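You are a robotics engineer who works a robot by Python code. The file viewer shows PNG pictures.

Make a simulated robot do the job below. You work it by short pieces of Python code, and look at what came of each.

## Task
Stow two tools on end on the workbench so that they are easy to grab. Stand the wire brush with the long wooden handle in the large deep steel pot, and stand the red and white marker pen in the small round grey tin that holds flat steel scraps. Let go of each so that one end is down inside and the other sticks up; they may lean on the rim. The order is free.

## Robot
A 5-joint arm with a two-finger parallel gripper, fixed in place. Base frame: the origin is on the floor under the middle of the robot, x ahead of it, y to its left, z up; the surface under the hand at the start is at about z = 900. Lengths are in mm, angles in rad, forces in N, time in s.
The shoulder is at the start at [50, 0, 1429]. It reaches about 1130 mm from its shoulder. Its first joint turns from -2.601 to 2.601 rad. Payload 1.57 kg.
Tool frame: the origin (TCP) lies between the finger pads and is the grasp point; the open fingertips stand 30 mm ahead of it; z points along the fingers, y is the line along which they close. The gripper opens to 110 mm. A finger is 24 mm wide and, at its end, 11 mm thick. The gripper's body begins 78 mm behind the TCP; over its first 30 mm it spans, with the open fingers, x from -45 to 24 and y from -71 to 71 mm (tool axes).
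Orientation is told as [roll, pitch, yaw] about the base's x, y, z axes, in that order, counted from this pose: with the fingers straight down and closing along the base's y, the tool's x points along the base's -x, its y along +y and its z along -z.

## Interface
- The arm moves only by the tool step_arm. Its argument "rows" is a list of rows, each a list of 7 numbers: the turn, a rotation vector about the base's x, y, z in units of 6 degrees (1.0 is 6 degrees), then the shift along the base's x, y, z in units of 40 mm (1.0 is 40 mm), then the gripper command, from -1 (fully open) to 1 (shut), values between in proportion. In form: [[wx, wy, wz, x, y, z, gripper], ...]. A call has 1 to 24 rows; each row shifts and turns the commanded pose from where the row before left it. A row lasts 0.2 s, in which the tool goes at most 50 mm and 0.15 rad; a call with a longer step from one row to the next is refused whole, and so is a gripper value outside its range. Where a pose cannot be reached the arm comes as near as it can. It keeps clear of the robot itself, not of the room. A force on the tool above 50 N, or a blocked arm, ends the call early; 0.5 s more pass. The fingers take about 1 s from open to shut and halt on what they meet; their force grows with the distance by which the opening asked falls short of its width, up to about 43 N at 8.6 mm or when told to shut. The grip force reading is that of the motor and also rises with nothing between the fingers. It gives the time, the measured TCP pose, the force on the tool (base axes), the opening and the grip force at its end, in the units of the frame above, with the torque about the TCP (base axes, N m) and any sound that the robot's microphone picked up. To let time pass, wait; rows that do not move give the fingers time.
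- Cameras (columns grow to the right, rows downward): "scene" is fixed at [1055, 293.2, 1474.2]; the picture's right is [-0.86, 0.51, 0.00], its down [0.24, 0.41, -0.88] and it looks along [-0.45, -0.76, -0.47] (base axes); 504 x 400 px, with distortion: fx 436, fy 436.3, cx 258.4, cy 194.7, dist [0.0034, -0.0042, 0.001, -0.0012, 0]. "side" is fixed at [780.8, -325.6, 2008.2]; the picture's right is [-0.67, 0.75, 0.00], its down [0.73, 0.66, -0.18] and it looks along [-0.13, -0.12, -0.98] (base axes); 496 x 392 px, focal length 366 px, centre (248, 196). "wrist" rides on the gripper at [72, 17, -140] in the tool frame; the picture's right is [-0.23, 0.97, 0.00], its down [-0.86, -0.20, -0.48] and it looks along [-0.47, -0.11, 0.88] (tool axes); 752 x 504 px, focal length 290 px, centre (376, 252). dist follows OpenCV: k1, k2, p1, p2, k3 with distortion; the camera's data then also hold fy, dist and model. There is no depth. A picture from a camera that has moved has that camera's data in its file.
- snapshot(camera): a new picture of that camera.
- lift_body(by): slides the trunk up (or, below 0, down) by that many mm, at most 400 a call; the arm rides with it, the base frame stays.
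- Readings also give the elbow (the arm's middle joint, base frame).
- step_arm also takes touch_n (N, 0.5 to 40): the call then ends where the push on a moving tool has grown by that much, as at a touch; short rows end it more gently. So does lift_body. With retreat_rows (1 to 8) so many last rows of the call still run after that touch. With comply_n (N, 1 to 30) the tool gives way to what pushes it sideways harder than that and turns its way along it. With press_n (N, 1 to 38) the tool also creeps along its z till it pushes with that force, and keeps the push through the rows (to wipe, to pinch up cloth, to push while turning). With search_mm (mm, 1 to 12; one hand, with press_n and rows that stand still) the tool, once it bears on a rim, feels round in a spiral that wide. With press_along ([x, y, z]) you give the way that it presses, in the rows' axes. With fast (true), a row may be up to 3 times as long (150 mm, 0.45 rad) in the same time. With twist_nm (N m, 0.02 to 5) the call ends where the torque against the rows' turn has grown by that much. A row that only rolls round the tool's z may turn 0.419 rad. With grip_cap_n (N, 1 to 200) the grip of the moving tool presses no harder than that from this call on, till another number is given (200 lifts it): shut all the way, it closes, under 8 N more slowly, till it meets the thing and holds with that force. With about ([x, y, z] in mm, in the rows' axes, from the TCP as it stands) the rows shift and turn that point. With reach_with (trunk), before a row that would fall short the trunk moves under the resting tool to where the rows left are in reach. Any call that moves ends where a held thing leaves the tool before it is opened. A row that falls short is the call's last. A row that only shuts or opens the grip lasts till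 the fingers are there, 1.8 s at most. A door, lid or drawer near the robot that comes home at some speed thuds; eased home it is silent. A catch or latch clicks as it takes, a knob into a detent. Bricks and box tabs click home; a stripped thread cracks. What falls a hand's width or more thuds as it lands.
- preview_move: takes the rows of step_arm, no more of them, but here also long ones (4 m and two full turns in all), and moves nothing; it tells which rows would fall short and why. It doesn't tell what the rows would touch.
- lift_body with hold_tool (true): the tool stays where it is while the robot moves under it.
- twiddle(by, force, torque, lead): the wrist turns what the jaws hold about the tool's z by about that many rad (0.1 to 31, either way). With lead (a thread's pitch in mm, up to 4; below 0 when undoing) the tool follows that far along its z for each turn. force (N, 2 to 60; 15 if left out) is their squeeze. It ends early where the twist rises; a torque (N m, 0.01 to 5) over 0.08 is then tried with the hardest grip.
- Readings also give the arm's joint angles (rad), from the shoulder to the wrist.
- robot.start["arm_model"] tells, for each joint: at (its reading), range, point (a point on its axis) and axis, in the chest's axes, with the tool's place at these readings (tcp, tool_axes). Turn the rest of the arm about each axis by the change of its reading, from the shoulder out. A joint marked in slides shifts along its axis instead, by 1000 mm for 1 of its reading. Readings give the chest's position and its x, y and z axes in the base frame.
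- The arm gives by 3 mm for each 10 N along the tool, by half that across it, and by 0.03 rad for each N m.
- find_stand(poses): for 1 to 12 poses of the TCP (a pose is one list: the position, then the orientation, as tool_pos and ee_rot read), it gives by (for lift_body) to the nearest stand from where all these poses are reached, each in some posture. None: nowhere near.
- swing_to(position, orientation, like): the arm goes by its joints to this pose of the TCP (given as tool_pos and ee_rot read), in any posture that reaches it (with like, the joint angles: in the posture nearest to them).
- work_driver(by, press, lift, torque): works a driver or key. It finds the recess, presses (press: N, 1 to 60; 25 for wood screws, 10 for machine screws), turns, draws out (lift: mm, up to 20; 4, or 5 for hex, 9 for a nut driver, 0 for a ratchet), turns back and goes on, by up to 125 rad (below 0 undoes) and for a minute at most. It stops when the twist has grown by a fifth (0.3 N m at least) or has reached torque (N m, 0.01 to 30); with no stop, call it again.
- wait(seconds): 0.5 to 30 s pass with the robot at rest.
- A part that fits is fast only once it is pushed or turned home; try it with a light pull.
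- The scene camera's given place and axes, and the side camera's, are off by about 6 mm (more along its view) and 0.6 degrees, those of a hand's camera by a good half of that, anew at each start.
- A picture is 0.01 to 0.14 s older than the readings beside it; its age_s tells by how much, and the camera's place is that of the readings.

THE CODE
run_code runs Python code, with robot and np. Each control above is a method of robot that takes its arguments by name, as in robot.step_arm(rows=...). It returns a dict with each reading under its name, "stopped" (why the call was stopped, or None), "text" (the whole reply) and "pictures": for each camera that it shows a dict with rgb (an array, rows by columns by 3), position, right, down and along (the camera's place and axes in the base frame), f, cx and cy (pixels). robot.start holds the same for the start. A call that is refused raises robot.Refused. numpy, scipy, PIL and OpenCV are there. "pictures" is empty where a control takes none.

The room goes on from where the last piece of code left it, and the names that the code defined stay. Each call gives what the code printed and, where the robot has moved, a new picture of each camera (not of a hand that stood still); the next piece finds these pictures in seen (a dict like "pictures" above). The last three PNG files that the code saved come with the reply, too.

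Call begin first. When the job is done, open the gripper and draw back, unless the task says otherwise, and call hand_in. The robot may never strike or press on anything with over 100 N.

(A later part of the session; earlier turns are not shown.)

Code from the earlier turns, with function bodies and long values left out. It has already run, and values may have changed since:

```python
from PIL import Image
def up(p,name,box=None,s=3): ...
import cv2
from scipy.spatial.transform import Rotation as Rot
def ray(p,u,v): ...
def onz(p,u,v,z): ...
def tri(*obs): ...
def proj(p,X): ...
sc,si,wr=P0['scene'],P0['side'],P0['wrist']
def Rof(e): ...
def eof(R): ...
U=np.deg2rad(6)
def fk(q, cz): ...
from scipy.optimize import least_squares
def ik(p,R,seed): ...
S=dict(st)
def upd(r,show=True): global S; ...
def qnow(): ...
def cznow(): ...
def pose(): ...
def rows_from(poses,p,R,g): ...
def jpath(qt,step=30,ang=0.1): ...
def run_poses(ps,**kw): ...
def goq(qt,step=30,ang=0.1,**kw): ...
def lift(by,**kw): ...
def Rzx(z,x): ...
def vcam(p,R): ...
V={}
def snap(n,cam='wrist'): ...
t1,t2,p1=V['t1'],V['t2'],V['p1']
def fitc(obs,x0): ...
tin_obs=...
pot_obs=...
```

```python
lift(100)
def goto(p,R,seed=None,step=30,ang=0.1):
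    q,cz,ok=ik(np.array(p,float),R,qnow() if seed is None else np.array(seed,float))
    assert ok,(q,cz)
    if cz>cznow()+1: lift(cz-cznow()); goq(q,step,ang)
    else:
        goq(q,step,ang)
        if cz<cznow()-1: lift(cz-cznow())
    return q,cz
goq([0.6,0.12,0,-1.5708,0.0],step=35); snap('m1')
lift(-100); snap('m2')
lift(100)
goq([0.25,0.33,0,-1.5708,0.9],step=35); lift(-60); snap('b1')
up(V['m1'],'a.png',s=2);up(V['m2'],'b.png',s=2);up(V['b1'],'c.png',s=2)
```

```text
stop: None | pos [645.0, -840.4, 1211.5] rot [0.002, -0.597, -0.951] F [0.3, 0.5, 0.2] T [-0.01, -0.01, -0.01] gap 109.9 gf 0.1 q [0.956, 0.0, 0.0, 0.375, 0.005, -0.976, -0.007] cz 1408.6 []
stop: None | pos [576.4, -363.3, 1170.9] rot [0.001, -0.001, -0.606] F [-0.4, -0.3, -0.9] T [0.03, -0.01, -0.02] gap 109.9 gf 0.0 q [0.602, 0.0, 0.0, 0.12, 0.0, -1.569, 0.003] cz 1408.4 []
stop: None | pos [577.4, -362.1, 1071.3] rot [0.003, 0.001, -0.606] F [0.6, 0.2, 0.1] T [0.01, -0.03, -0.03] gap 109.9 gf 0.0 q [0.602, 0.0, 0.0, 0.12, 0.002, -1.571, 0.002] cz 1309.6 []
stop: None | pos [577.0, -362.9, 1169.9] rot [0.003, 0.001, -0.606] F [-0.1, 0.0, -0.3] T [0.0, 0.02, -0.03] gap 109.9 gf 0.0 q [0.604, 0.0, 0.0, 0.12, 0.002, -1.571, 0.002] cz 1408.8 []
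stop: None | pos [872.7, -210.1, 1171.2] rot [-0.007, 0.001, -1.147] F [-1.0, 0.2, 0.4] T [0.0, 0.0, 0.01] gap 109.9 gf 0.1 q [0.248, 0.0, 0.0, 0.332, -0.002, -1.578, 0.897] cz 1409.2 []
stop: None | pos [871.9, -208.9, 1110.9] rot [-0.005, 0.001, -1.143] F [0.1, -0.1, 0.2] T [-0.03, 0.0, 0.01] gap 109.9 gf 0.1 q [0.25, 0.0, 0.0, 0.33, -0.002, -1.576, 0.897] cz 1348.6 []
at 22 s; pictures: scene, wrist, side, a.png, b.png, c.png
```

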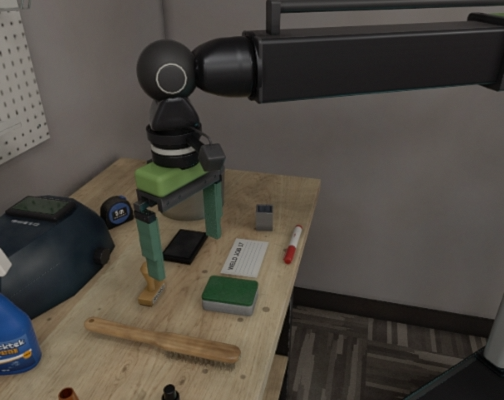

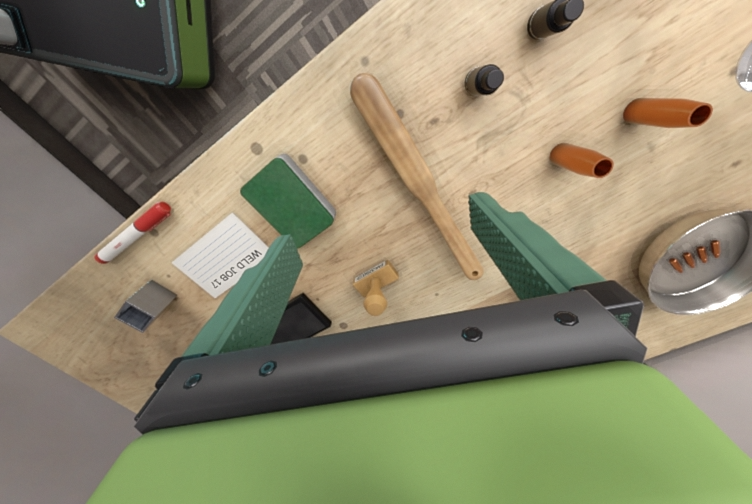

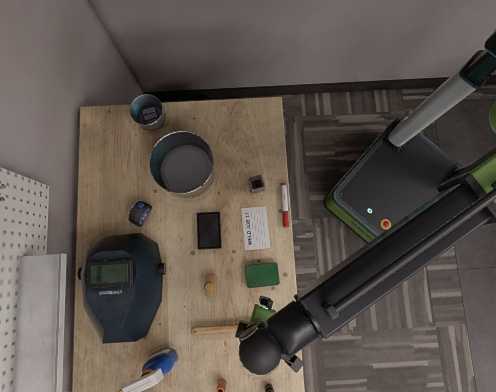

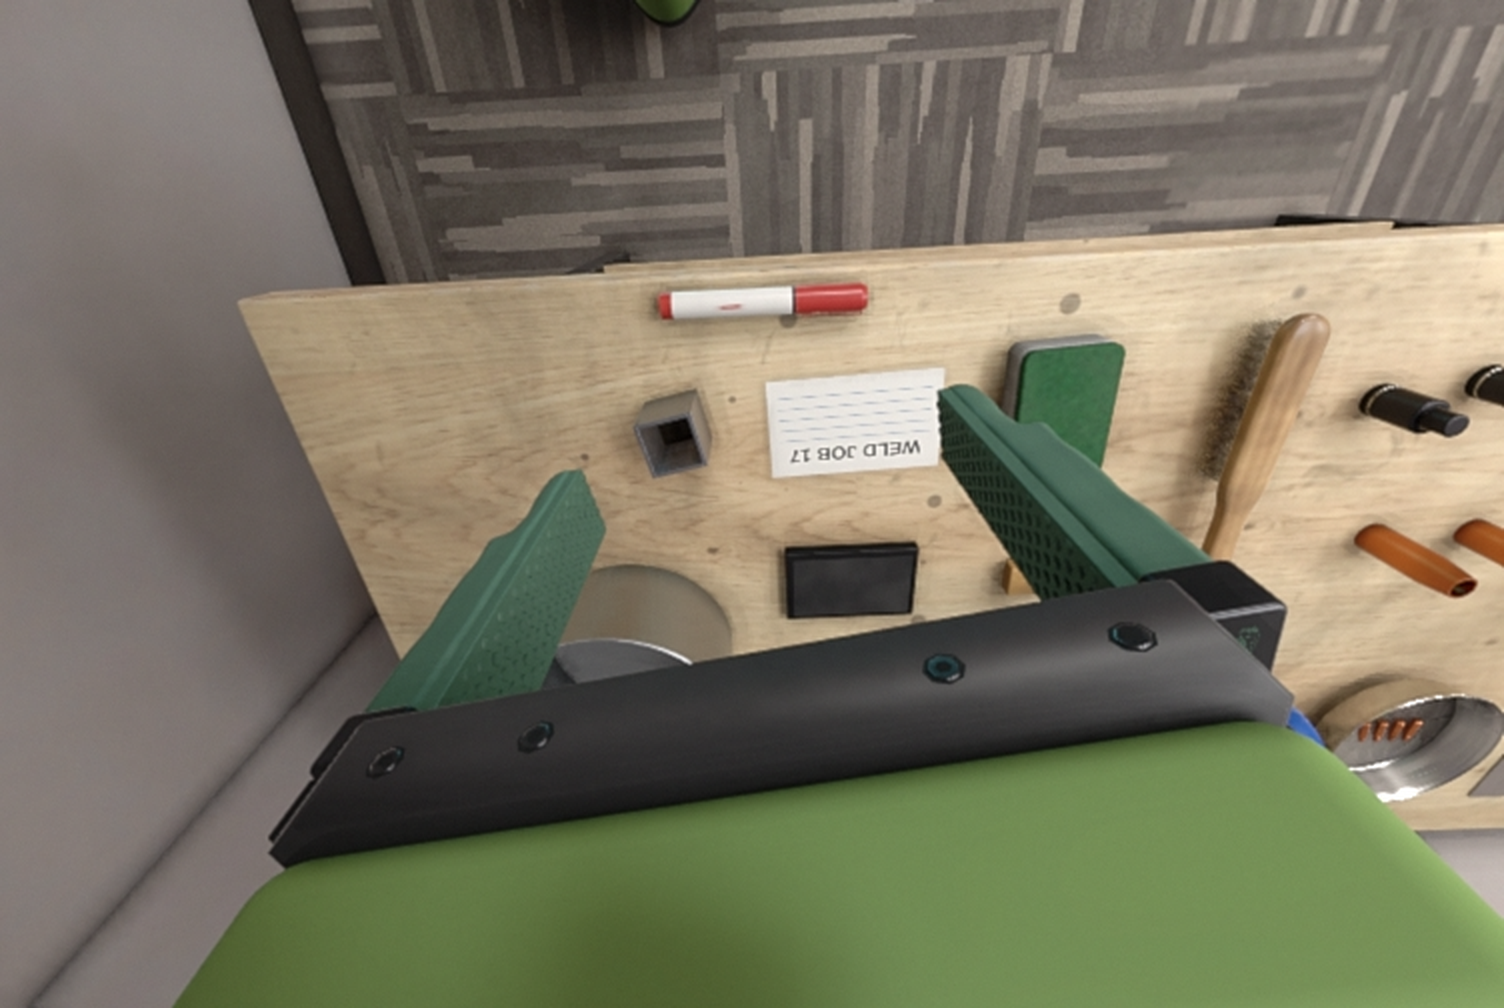

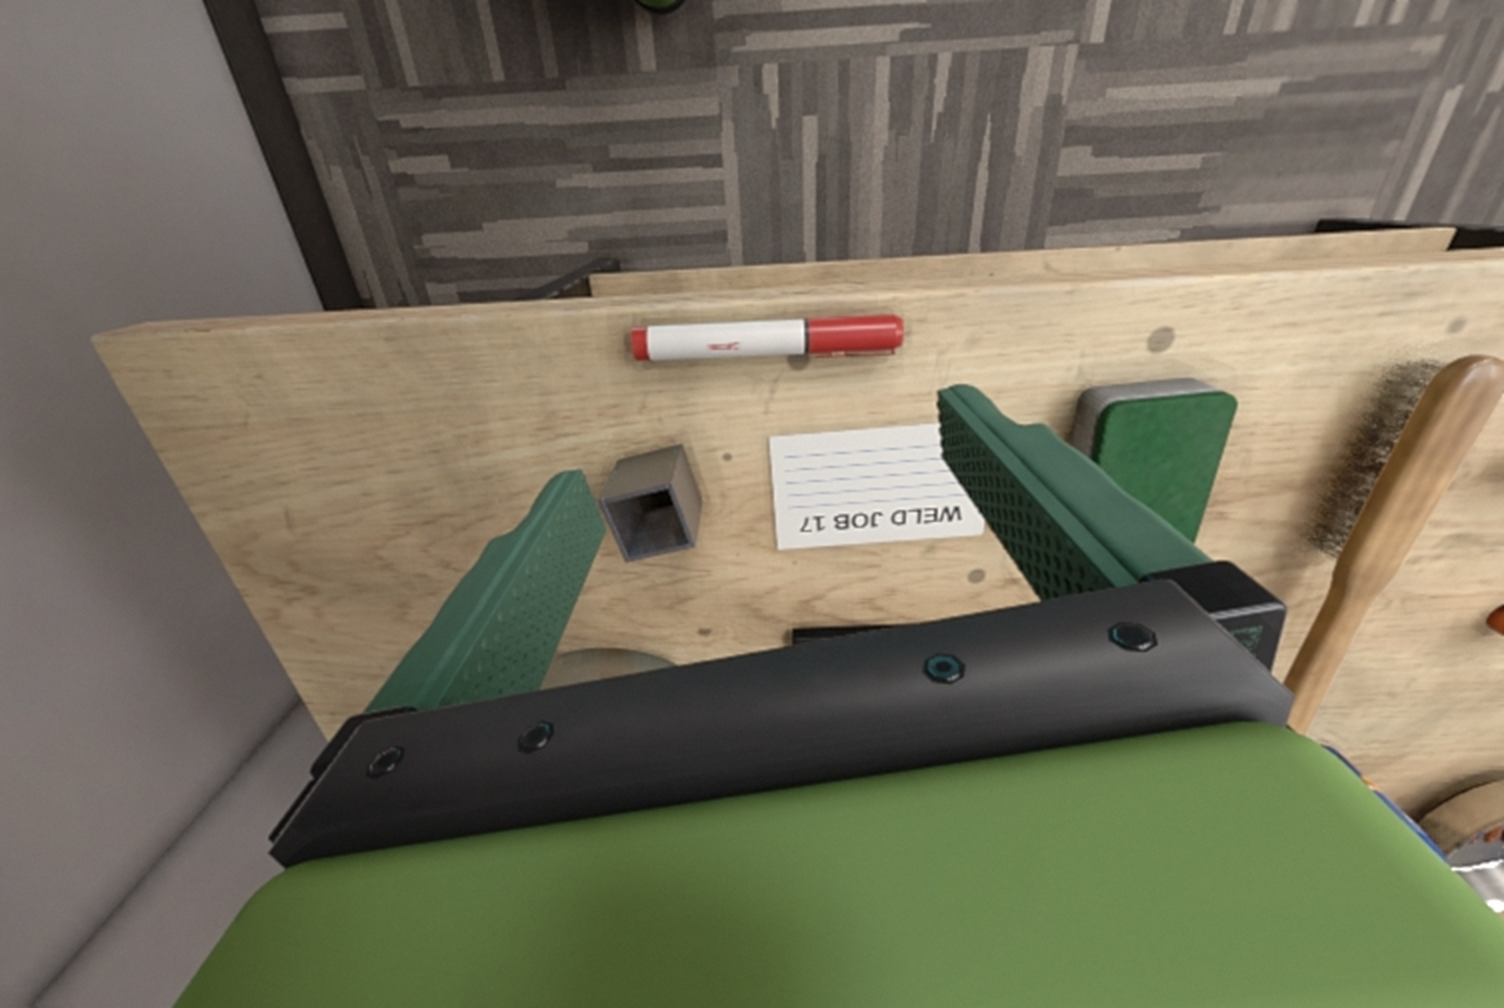

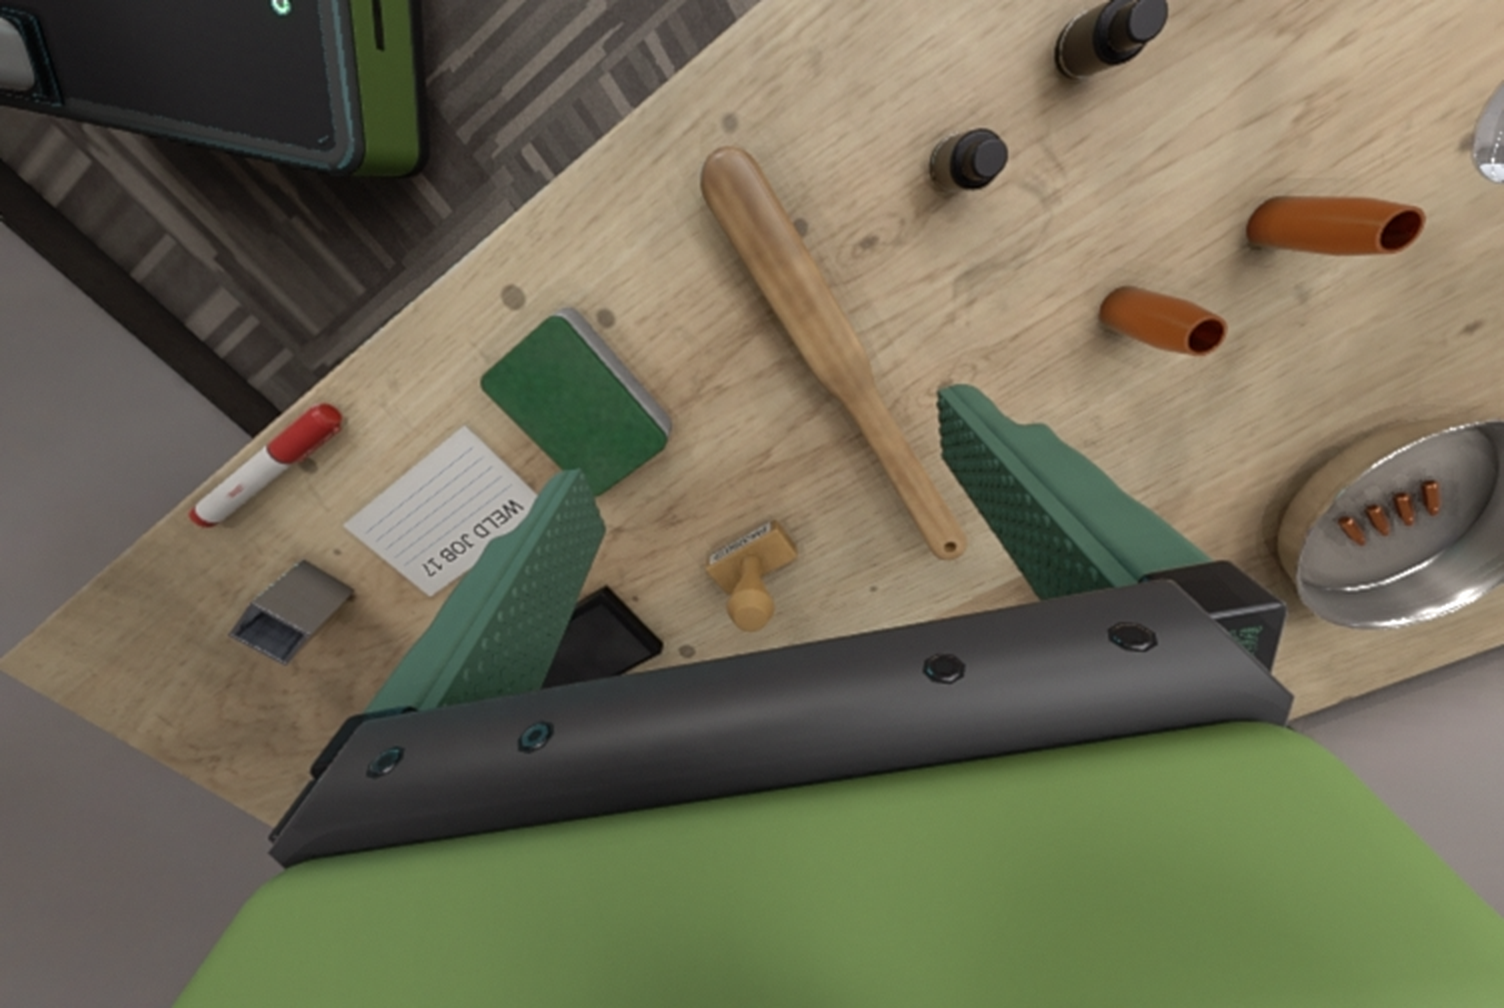

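```python
V['wr']=wr;V['sc']=sc;V['si']=si
OB=dict(A=dict(wr=(864,234),m1=(1070,303),m2=(1160,339),b1=(513,297),sc=(798,928)),
B=dict(wr=(1028,354),m1=(1299,292),m2=(1457,325),b1=(730,121),sc=(729,1131),si=(866,985)),
C=dict(wr=(660,362),p1=(1130,169),m1=(934,501),m2=(977,576),sc=(614,815)),
D=dict(wr=(402,270),p1=(854,296),m1=(712,550),m2=(704,632),sc=(649,670),si=(656,578)),
E=dict(wr=(509,224),p1=(925,170),m1=(773,478),m2=(779,549),b1=(430,596),sc=(708,716),si=(724,624)),
F=dict(wr=(550,105),p1=(911,20),m1=(766,382),m2=(770,436),b1=(344,524),sc=(806,727),si=(798,618)),
G=dict(wr=(289,43),p1=(694,188),m1=(585,457),si=(740,487)),
H=dict(t1=(642,203),p1=(567,450),si=(583,355)),
I=dict(t1=(796,414),t2=(822,163),p1=(684,603),si=(408,403)),
J=dict(t1=(757,588),t2=(757,412),si=(241,321),sc=(360,475)),
K=dict(p1=(276,41),m1=(238,301),m2=(92,337),si=(846,291),sc=(963,540)),
L=dict(p1=(1106,354),b1=(686,651),si=(578,759)),
M=dict(t1=(742,519),t2=(736,329),si=(327,335)))
def adj(p,x,hand):
    M=np.c_[p['right'],p['down'],p['along']]; q=dict(p)
    q['position']=p['position']+M@x[:3]; M2=M@Rot.from_rotvec(x[3:]).as_matrix()
    q['right'],q['down'],q['along']=M2.T; return q
def projd(p,X):
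    X=np.asarray(X,float)-p['position']; z=X@p['along']; x=X@p['right']/z;y=X@p['down']/z
    if p.get('dist') is not None:
        k1,k2,a,b,k3=p['dist'];r2=x*x+y*y;s=1+k1*r2+k2*r2*r2
        x,y=x*s+2*a*x*y+b*(r2+2*x*x),y*s+a*(r2+2*y*y)+2*b*x*y
    return np.stack([p['cx']+p['f']*x,p['cy']+p.get('fy',p['f'])*y],-1)
names=list(OB)
def sca(n): return 3 if n in('sc','si') else 2
X0=[onz(V[list(OB[k])[0]],*(np.array(list(OB[k].values())[0])/2),900)[:2] for k in names]
def res(x):
    out=[]
    C={n:adj(V[n],x[0:6] if n=='sc' else x[6:12] if n=='si' else x[12:18],0) for n in ['sc','si','wr','m1','m2','b1','p1','t1','t2']}
    for i,k in enumerate(names):
        X=np.r_[x[19+2*i:21+2*i],x[18]]
        for n,uv in OB[k].items(): out+=list((projd(C[n],X)-np.array(uv)/sca(n))/0.7)
    out+=list(x[0:3]/6)+list(x[3:6]/0.01)+list(x[6:9]/6)+list(x[9:12]/0.01)+list(x[12:15]/3)+list(x[15:18]/0.006)
    return out
s=least_squares(res,np.r_[np.zeros(18),900,np.ravel(X0)],x_scale='jac')
x=s.x; CAL=dict(scene=x[0:6],side=x[6:12],wrist=x[12:18])
print({k:(np.round(v[:3],1),np.round(v[3:]*57.3,2)) for k,v in CAL.items()},x[18],np.sqrt(np.mean(np.square(s.fun))))
def cal(p):
    n='wrist' if p['rgb'].shape[1]==752 else 'scene' if p['rgb'].shape[1]==504 else 'side'
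    return adj(p,CAL[n],0)
C={n:cal(V[n]) for n in V}
def T(**o): return tri(*[(C[n],uv[0]/sca(n),uv[1]/sca(n)) for n,uv in o.items()])
print('cap end',T(m1=(867,296),m2=(903,332),b1=(336,412),wr=(690,80),si=(858,682),sc=(861,787)))
print('tail',T(m1=(660,306),m2=(632,344),b1=(197,520),si=(850,549),sc=(899,678)))
for n,uv in (('m2',(903,332)),('m2',(632,344)),('m2',(806,319)),('m2',(806,355)),('m1',(867,296)),('m1',(660,306))): print(onz(C[n],uv[0]/2,uv[1]/2,909))
print('brush hole',T(b1=(950,547),wr=(814,620),sc=(274,961),si=(584,994),p1=(1492,290)))
print('brush head',T(b1=(722,150),wr=(1020,364),sc=(720,1060),si=(860,976),m1=(1315,316)))
def cobs(o): return [(C[n],pts,sca(n)) for n,pts in o.items()]
print('tin',fitc(cobs(dict(t1=tin_obs[0][1],t2=tin_obs[1][1],si=[(390,328),(438,282),(489,328),(440,376)],sc=[(485,460),(585,456),(535,438)],p1=[(658,620),(605,661),(610,578)])),[648,-851,974,45]))
print('pot',fitc(cobs(dict(p1=pot_obs[0][1],t1=pot_obs[1][1],wr=pot_obs[2][1],si=[(449,487),(545,393),(641,487),(545,582)],sc=[(455,518),(675,506),(565,557)])),[699,-648,1008,90]))
```

```text
{'scene': (array([5.4, 6.7, 4.2]), array([-0.1, -0.1,  0. ])), 'side': (array([ 1.8, -0.3,  2. ]), array([ 0.1,  0.1, -0.2])), 'wrist': (array([-3.3, -3.2,  1.7]), array([-0.2, -0. , -0. ]))} 900.5083389874269 0.6049291351969007
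cap end (array([ 624.1, -306.7,  907.2]), [1.8, 1.0, 1.1, 0.7, 0.5, 0.6])
tail (array([ 526.4, -401.5,  913.3]), [1.2, 0.6, 0.5, 1.5, 1.3])
[ 624.6 -306.4  909. ]
[ 526.4 -403.6  909. ]
[ 583.6 -334.9  909. ]
[ 596.4 -347.7  909. ]
[ 622.3 -305.5  909. ]
[ 525.7 -401.6  909. ]
brush hole (array([1015. , -306.7,  941.4]), [0.3, 1.0, 0.4, 1.2, 0.7])
brush head (array([ 834.3, -126.3,  931.6]), [3.7, 2.8, 2.0, 0.0, 1.2])
tin (array([ 643.5, -856.6,  961.4,   49.8]), array([-0.4, -1.1, -1.5,  1.3, -1.6,  0.8,  0.3,  0.6, -0.7, -0.1,  0.7,
       -0.9, -0.1,  0. ,  0.4,  1.4, -0.7, -1.1,  0.8,  0.6, -0.3,  1.7]))
pot (array([ 694.2, -651.1, 1000.8,   91.3]), array([-0.5, -0.4,  0.4,  0. ,  0.8,  0.4, -1.5,  0.5,  1.7, -1.1, -0.3,
       -1.1,  0.8, -0.4, -0.8,  0.3, -0.2,  2. , -0.8,  0.4, -0.2]))
at 22 s; pictures: none, as the robot has not moved
```

```python
def rect(p,c,z,half,ppm=6,ax=0.0):
    # top-down view of plane z about c; picture right = +x rotated by ax, up = +y
    n=int(2*half*ppm); g=(np.arange(n)-n/2+.5)/ppm
    a,b=np.meshgrid(g,-g); ca,sa=np.cos(ax),np.sin(ax)
    X=np.stack([c[0]+ca*a-sa*b,c[1]+sa*a+ca*b,np.full_like(a,z)],-1)
    uv=projd(p,X).astype(np.float32)-0.5
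    im=cv2.remap(p['rgb'],uv[...,0],uv[...,1],cv2.INTER_CUBIC)
    return im
def grid(im,half,ppm,stp=10):
    im=im.copy(); n=im.shape[0]
    for k in range(-int(half//stp),int(half//stp)+1):
        for j in range(-int(half//stp),int(half//stp)+1):
            cv2.circle(im,(int(n/2+k*stp*ppm),int(n/2+j*stp*ppm)),3 if k==j==0 else 1,(255,255,0),-1)
    return im
def gam(im,g=0.6): return (255*(im/255.)**g).astype(np.uint8)
TIN=np.array([643.5,-856.6]);POT=np.array([694.2,-651.1])
ims=[grid(gam(rect(C[n],TIN,908,60,5)),60,5) for n in('t2','t1','si')]
Image.fromarray(np.hstack(ims)).save('a.png')
ims=[grid(gam(rect(C[n],POT,903,110,3)),110,3) for n in('p1','t1','si')]
Image.fromarray(np.hstack(ims)).save('b.png')
im=grid(rect(C['b1'],(925,-217),936,150,5,-np.pi/4),150,5)[550:950]
Image.fromarray(im).save('c.png')
```

```text
at 22 s; pictures: a.png, b.png, c.png
```

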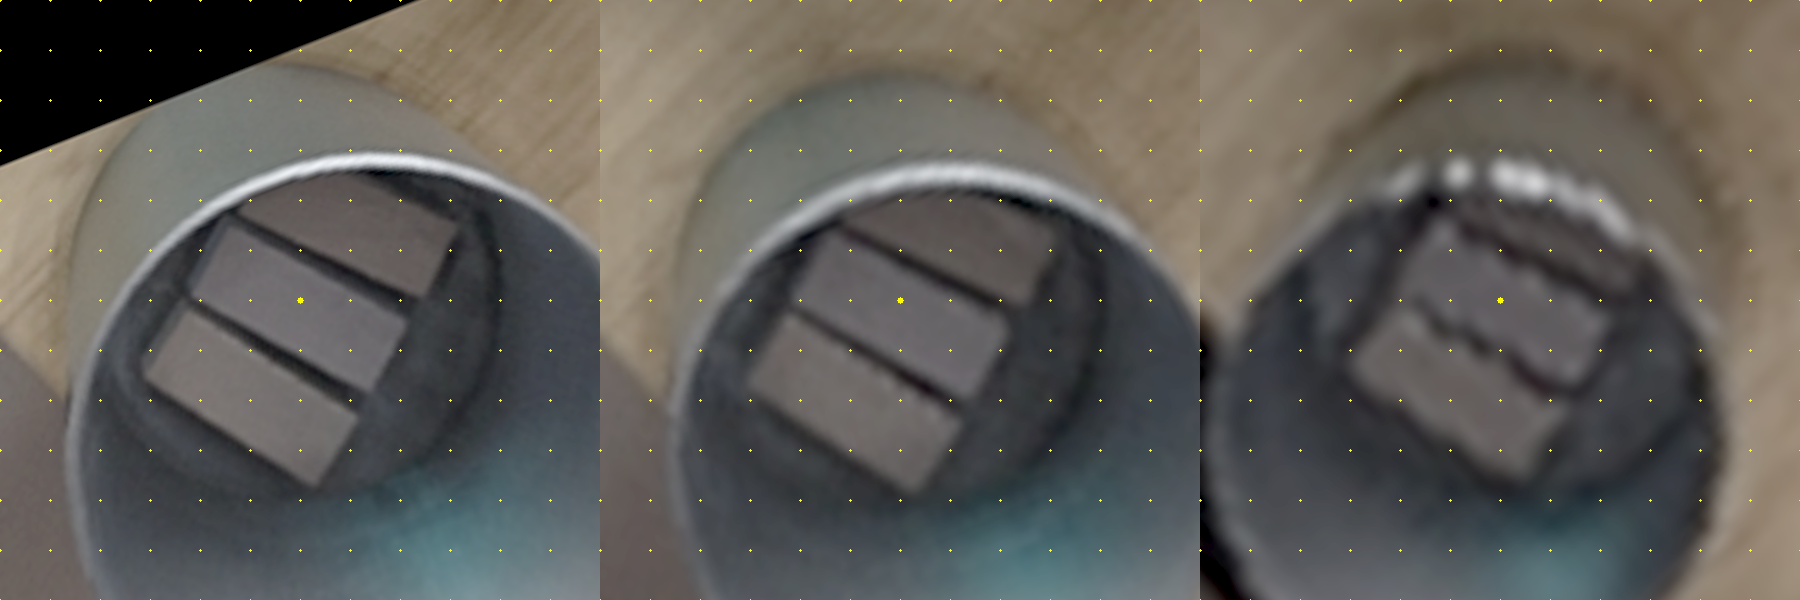

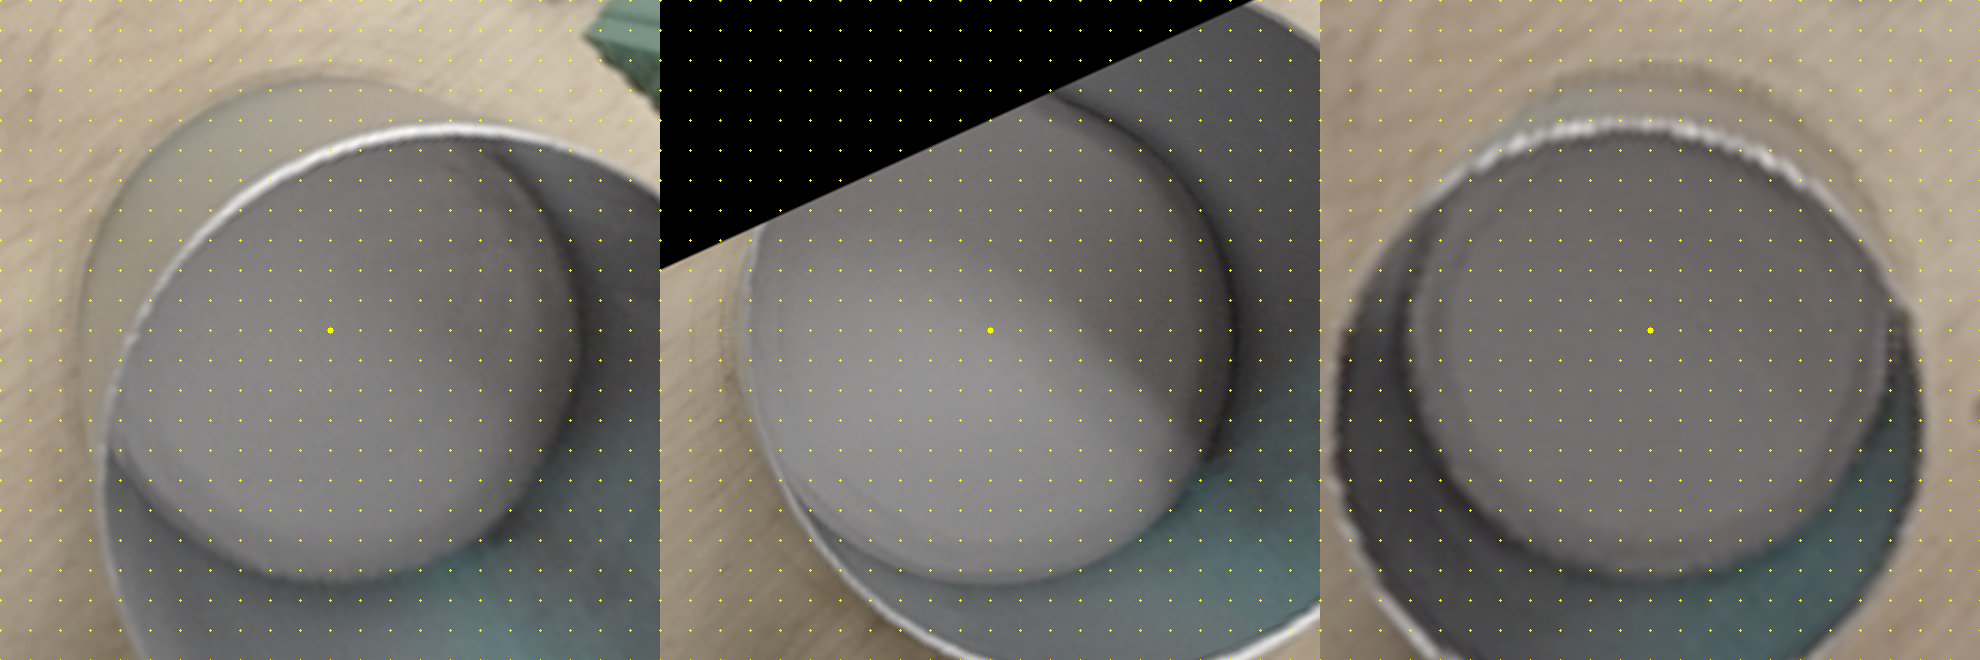

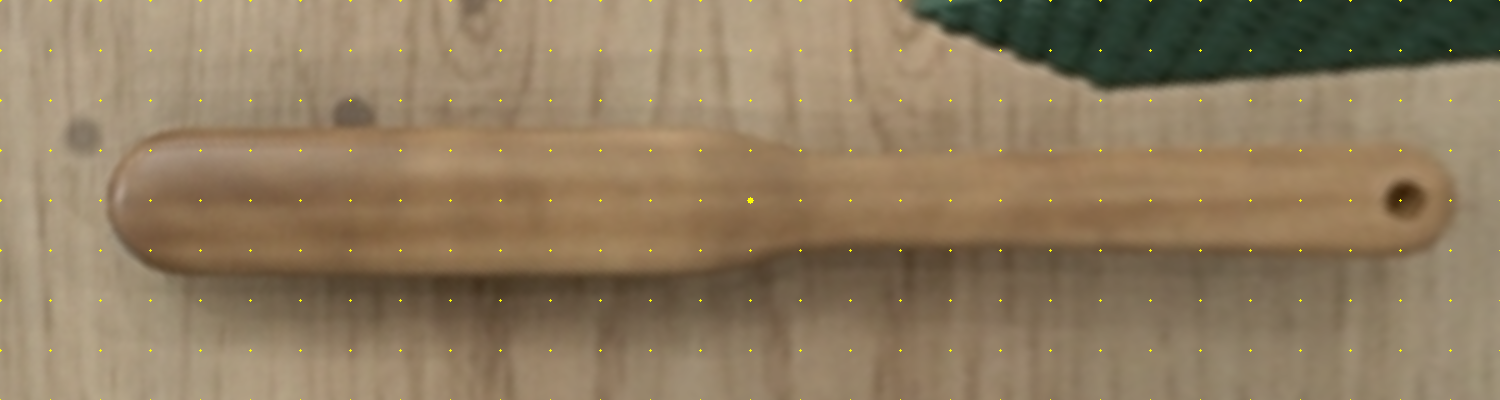

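```python
p,R=pose()
for c in (V['b1'],C['b1']):
    print([np.round(2*projd(c,p+R@np.array([a,b,30.]))) for a,b in((12,55),(-12,55),(12,-55),(-12,-55))])
print('seen (938,392) (941,458) (582,470) (605,528)')
for uv in ((500,300),(900,283),(1200,262)): print('wall foot',onz(C['si'],uv[0]/3,uv[1]/3,0))
Z=np.array([0,0,1.])
def hd(a): a=np.deg2rad(a); return np.array([np.cos(a),np.sin(a),0])
MT=np.array([526.2,-402.8,909.8]);MC=np.array([624.2,-306.3,909.8]);u=(MC-MT)/np.linalg.norm(MC-MT)
al=np.deg2rad(15)
Rp=Rzx(-np.cos(al)*Z-np.sin(al)*u,u)
gp=MT+u*103   # point of marker axis between the pads
pp=gp-Rp[:,2]*25.6
np.set_printoptions(precision=3,suppress=True)
print(pp,ik(pp,Rp,[0.6,0.12,0,-1.57,1.8]))
th=np.deg2rad(22); m=np.sin(th)*hd(-118)+np.cos(th)*Z
foot=np.r_[TIN,911]+hd(-118)*19
for a in (-20,-30,-40,-50):
    n=hd(a)-m*(hd(a)@m);n/=np.linalg.norm(n)
    Rq=Rzx(np.cos(al)*n-np.sin(al)*m,m); pq=foot+m*103-Rq[:,2]*25.6
    print(a,pq,Rq[:,2],pq-238*Rq[:,2],ik(pq,Rq,[0.98,0.3,0.9,-0.4,2.5]))
```

```text
[array([919., 373.]), array([926., 446.]), array([572., 451.]), array([599., 515.])]
[array([932., 381.]), array([939., 454.]), array([581., 459.]), array([607., 523.])]
seen (938,392) (941,458) (582,470) (605,528)
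wall foot [  398.6 -1298.8     0. ]
wall foot [-149.5 -742.3    0. ]
wall foot [-577.1 -332.8    0. ]
[ 604.313 -325.883  934.528] (array([ 0.441,  0.141, -0.246, -1.66 ,  1.911]), np.float64(1164.7902204274403), True)
-20 [ 592.259 -900.74  1011.446] [ 0.946 -0.262 -0.193] [ 367.216 -838.41  1057.432] (array([ 1.209,  0.376,  1.332, -0.953,  2.099]), np.float64(1057.8451722104633), True)
-30 [ 593.827 -897.378 1012.943] [ 0.884 -0.393 -0.252] [ 383.357 -803.791 1072.843] (array([ 1.178,  0.35 ,  1.21 , -0.793,  2.227]), np.float64(1073.2654423736558), True)
-40 [ 595.96  -894.331 1014.434] [ 0.801 -0.512 -0.31 ] [ 405.326 -772.425 1088.2  ] (array([ 1.14 ,  0.33 ,  1.028, -0.644,  2.417]), np.float64(1088.634814320614), True)
-50 [ 598.631 -891.663 1015.893] [ 0.697 -0.616 -0.367] [ 432.82  -744.948 1103.217] (array([ 1.096,  0.317,  0.745, -0.522,  2.712]), np.float64(1103.6682919791979), True)
at 22 s; pictures: none, as the robot has not moved
```

```python
lift(40)
G=0.1
q,cz,ok=ik(pp,Rp,[0.44,0.14,-0.25,-1.66,1.9])
goq(q,step=30)
lift(cz+60-cznow())
def fine(p,R,n=2):
    # correct orientation and xy at the present trunk height
    for i in range(n):
        pc,Rc=pose()
        e=Rot.from_matrix(R@Rc.T).as_rotvec()
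        d=np.array(p,float)-pc; d[2]=238*(R[2,2]-Rc[2,2])
        if np.linalg.norm(d[:2])<0.9 and np.linalg.norm(e)<0.008: break
        k=int(max(1,np.ceil(np.linalg.norm(d)/10),np.ceil(np.linalg.norm(e)/0.05)))
        upd(robot.step_arm(rows=[[*map(float,e/U/k),*map(float,d/40/k),G]]*k))
fine(pp,Rp)
def mark(pic,pts,name,box=None,s=2,lines=()):
    c=cal(pic); im=Image.fromarray(pic['rgb'])
    if box is None: box=(0,0,im.width,im.height)
    im=np.array(im.crop(box).resize((int((box[2]-box[0])*s),int((box[3]-box[1])*s)),Image.LANCZOS))
    f=lambda X: tuple(int(round(t)) for t in (projd(c,X)-np.array(box[:2]))*s)
    for X in pts: cv2.circle(im,f(X),2,(0,255,255),-1)
    for a,b in lines: cv2.line(im,f(a),f(b),(255,255,0),1)
    if name: Image.fromarray(im).save(name)
    return im
snap('m3'); mark(V['m3'],[MT,MC,gp],'a.png',lines=[(MT,MC)])
```

```text
stop: None | pos [873.0, -208.6, 1151.0] rot [-0.005, 0.001, -1.143] F [-0.5, -1.1, 0.7] T [0.04, 0.0, -0.01] gap 109.9 gf 0.2 q [0.25, 0.0, 0.0, 0.33, -0.002, -1.576, 0.895] cz 1387.3 []
stop: None | pos [605.6, -328.6, 1159.2] rot [0.003, -0.26, -2.37] F [0.8, -0.4, 0.7] T [0.0, 0.0, 0.0] gap 49.2 gf 0.1 q [0.443, 0.0, 0.0, 0.143, -0.246, -1.658, 1.915] cz 1389.4 []
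stop: None | pos [604.7, -328.0, 994.0] rot [0.004, -0.264, -2.371] F [-0.1, 0.1, -0.1] T [0.0, -0.03, 0.0] gap 49.2 gf 0.1 q [0.443, 0.0, 0.0, 0.141, -0.248, -1.658, 1.916] cz 1224.3 []
stop: None | pos [605.0, -325.8, 995.1] rot [0.002, -0.256, -2.359] F [0.7, 0.3, 0.0] T [0.02, 0.05, 0.01] gap 49.2 gf 0.1 q [0.442, 0.0, 0.0, 0.141, -0.243, -1.656, 1.908] cz 1224.5 []
stop: None | pos [604.1, -325.3, 994.7] rot [-0.005, -0.265, -2.366] F [-0.3, 0.9, 0.5] T [-0.01, 0.0, 0.01] gap 49.2 gf 0.1 q [0.44, 0.0, 0.0, 0.143, -0.248, -1.667, 1.915] cz 1222.8 []
at 30 s; pictures: scene, wrist, side, a.png
```

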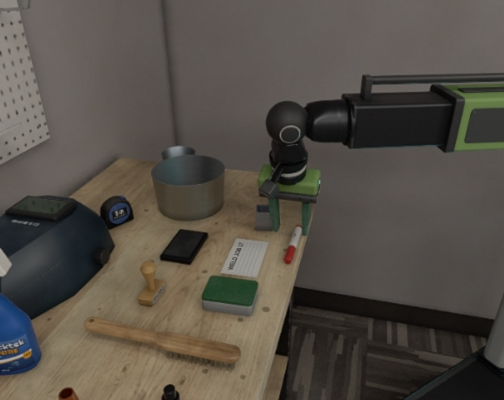

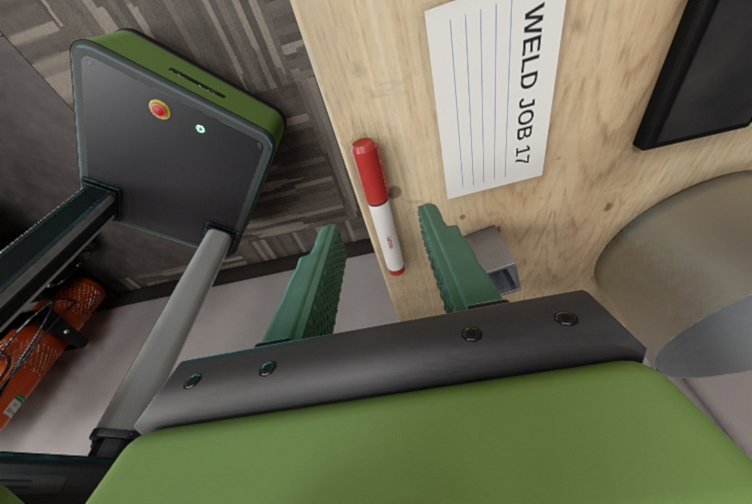

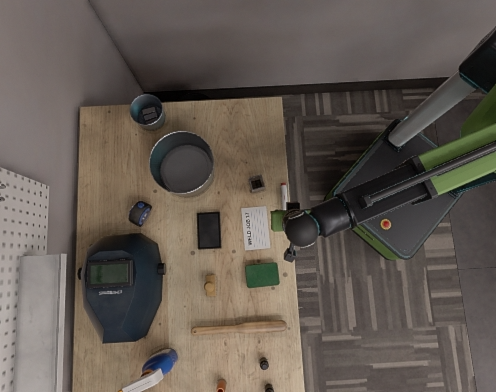

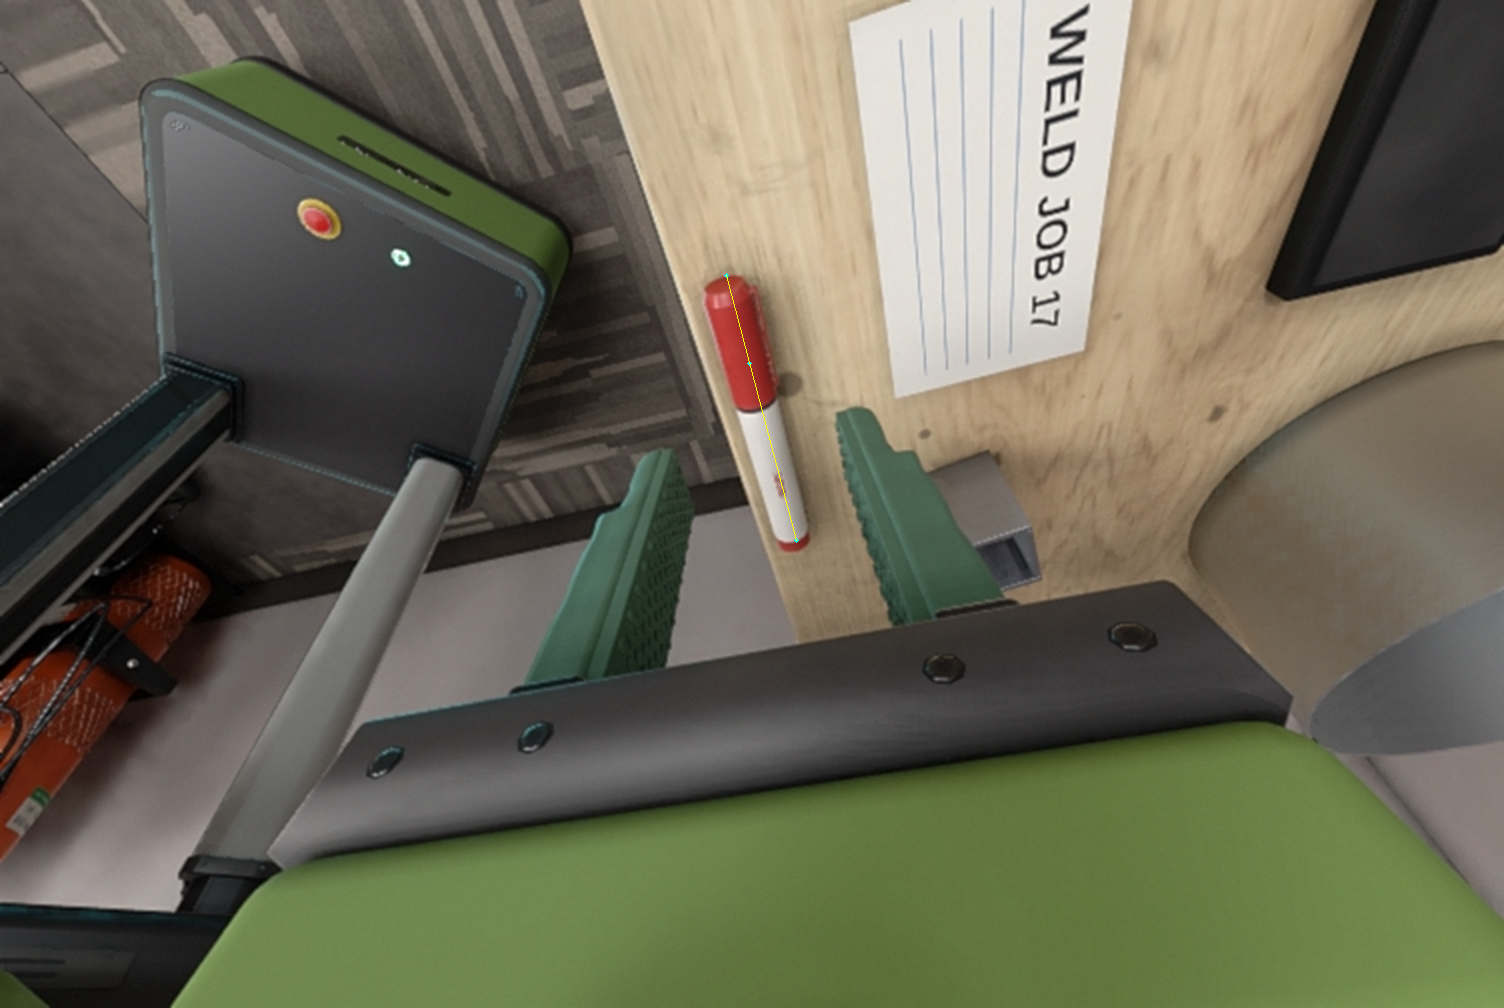

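```python
lift(-45)
print(S['tool_pos'])
r=lift(933.0-S['tool_pos'][2],touch_n=3)
print(r['text'])
snap('m4'); mark(V['m4'],[MT,MC,gp],'a.png',box=(276,120,476,340),s=5,lines=[(MT,MC)])
up(snap('sc4','scene'),'b.png',(240,180,340,290),8)
```

```text
stop: None | pos [602.7, -325.3, 949.3] rot [-0.003, -0.263, -2.365] F [0.6, 0.1, -0.1] T [-0.04, 0.0, -0.01] gap 49.2 gf 0.0 q [0.442, 0.0, 0.0, 0.141, -0.246, -1.665, 1.913] cz 1179.8 []
[602.7, -325.3, 949.3]
stop: None | pos [604.2, -325.1, 933.7] rot [-0.003, -0.263, -2.365] F [0.0, -0.3, -0.1] T [0.0, 0.0, 0.01] gap 49.2 gf 0.0 q [0.44, 0.0, 0.0, 0.143, -0.246, -1.665, 1.913] cz 1163.9 []
time: 32.7
tool_pos: [604.2, -325.1, 933.7]
ee_rot: [-0.003, -0.263, -2.365]
contact_force: [0.0, -0.3, -0.1]
torque: [0.0, 0.0, 0.01]
finger_gap: 49.2
gripper_force: 0.0
joint angles: [0.44, 0.0, 0.0, 0.143, -0.246, -1.665, 1.913]
elbow: [559.7, -240.9, 1164.0]
trunk travel left (down, up): [-658.0, 312.0]
chest position: [-1.1, 0.2, 1163.9]
chest axes: [[1.0, 0.0, 0.0001], [0.0, 1.0, 0.0], [-0.0001, 0.0, 1.0]]
at 33 s; pictures: scene, wrist, side, a.png, b.png
```

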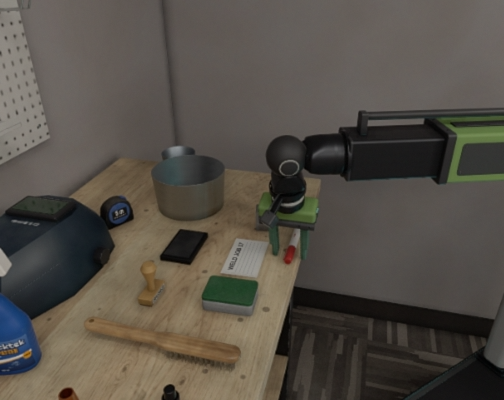

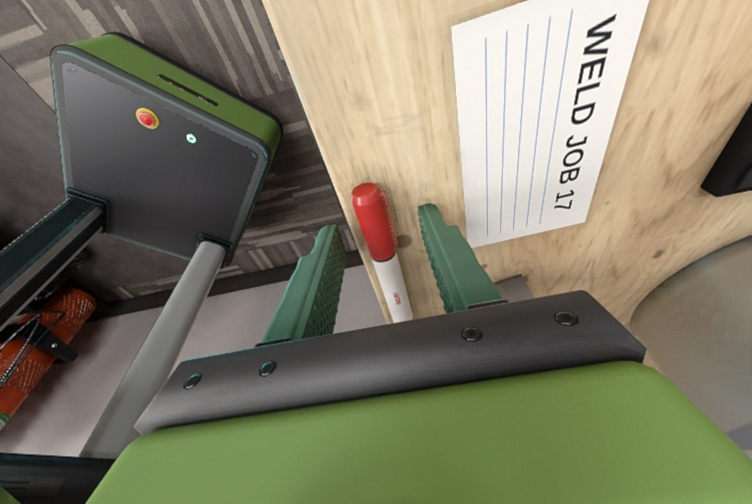

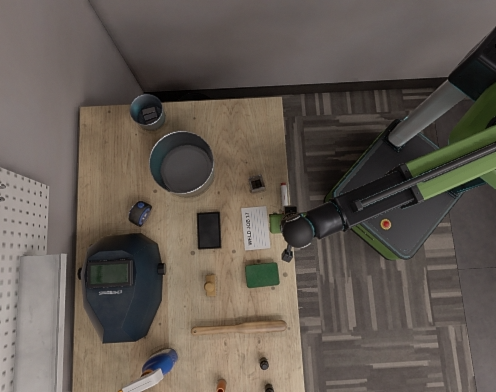

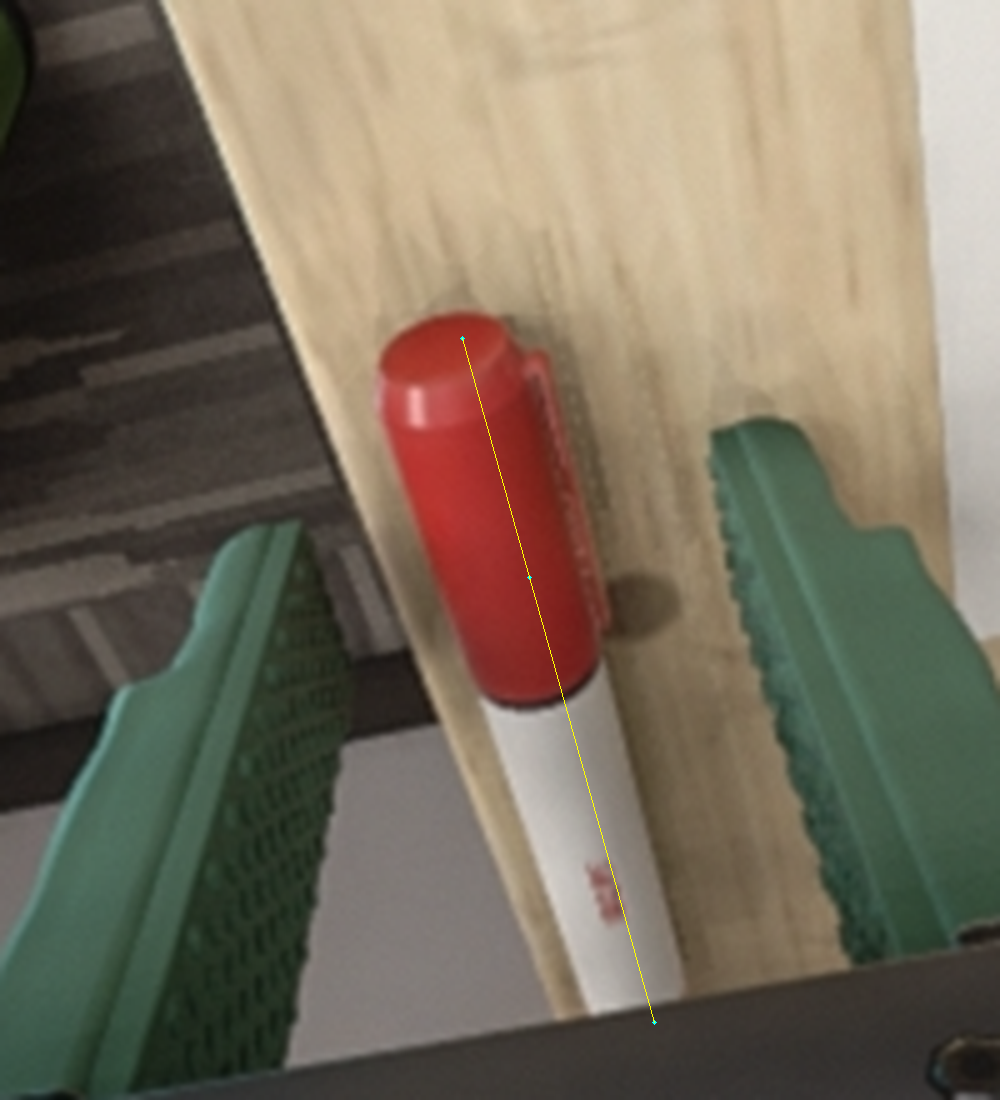

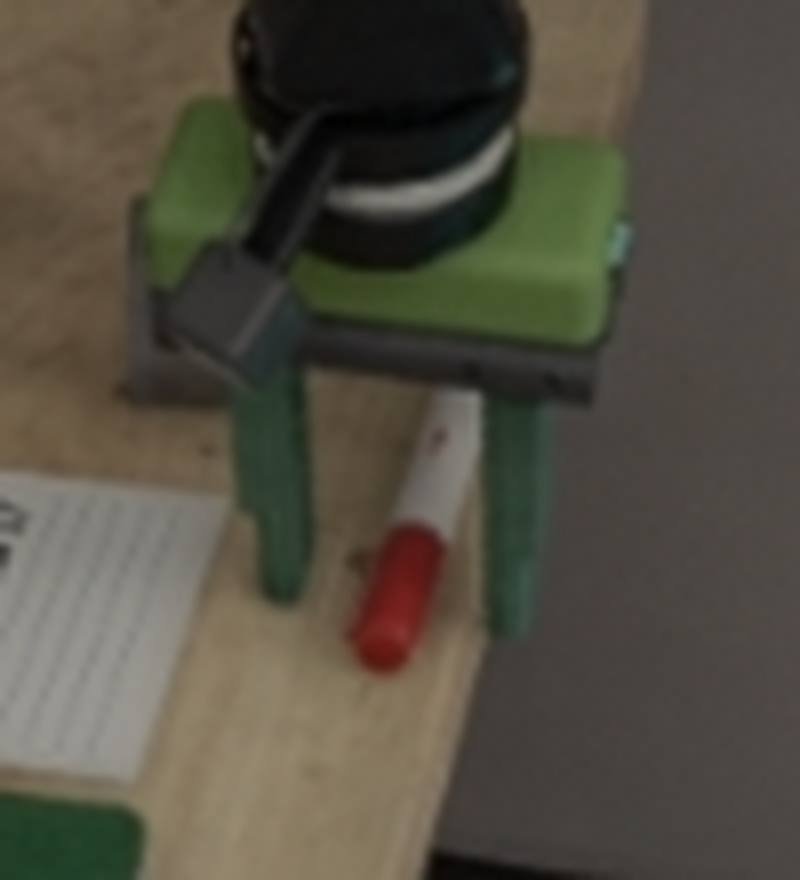

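```python
rows=[[0,0,0,0,0,0,float(g)] for g in np.linspace(0.2,0.7,8)]+[[0,0,0,0,0,0,1.0]]*4
G=1.0
upd(robot.step_arm(rows=rows,grip_cap_n=22))
PG=pose()
snap('m5')
lift(25)
snap('m6')
a=mark(V['m5'],[MT,MC,gp],None,box=(306,150,456,340),s=5,lines=[(MT,MC)])
b=mark(V['m6'],[],None,box=(306,150,456,340),s=5)
Image.fromarray(np.hstack([a,b])).save('a.png')
```

```text
stop: None | pos [604.1, -324.9, 932.6] rot [-0.003, -0.261, -2.365] F [0.0, -0.3, 0.3] T [-0.05, 0.01, 0.03] gap 19.4 gf 20.4 q [0.442, 0.0, 0.0, 0.141, -0.244, -1.663, 1.913] cz 1163.9 []
stop: None | pos [604.6, -324.8, 957.3] rot [-0.003, -0.259, -2.365] F [-0.1, 0.2, -0.2] T [0.03, 0.01, -0.01] gap 19.4 gf 19.4 q [0.442, 0.0, 0.0, 0.141, -0.244, -1.663, 1.913] cz 1188.7 []
at 36 s; pictures: scene, wrist, side, a.png
```

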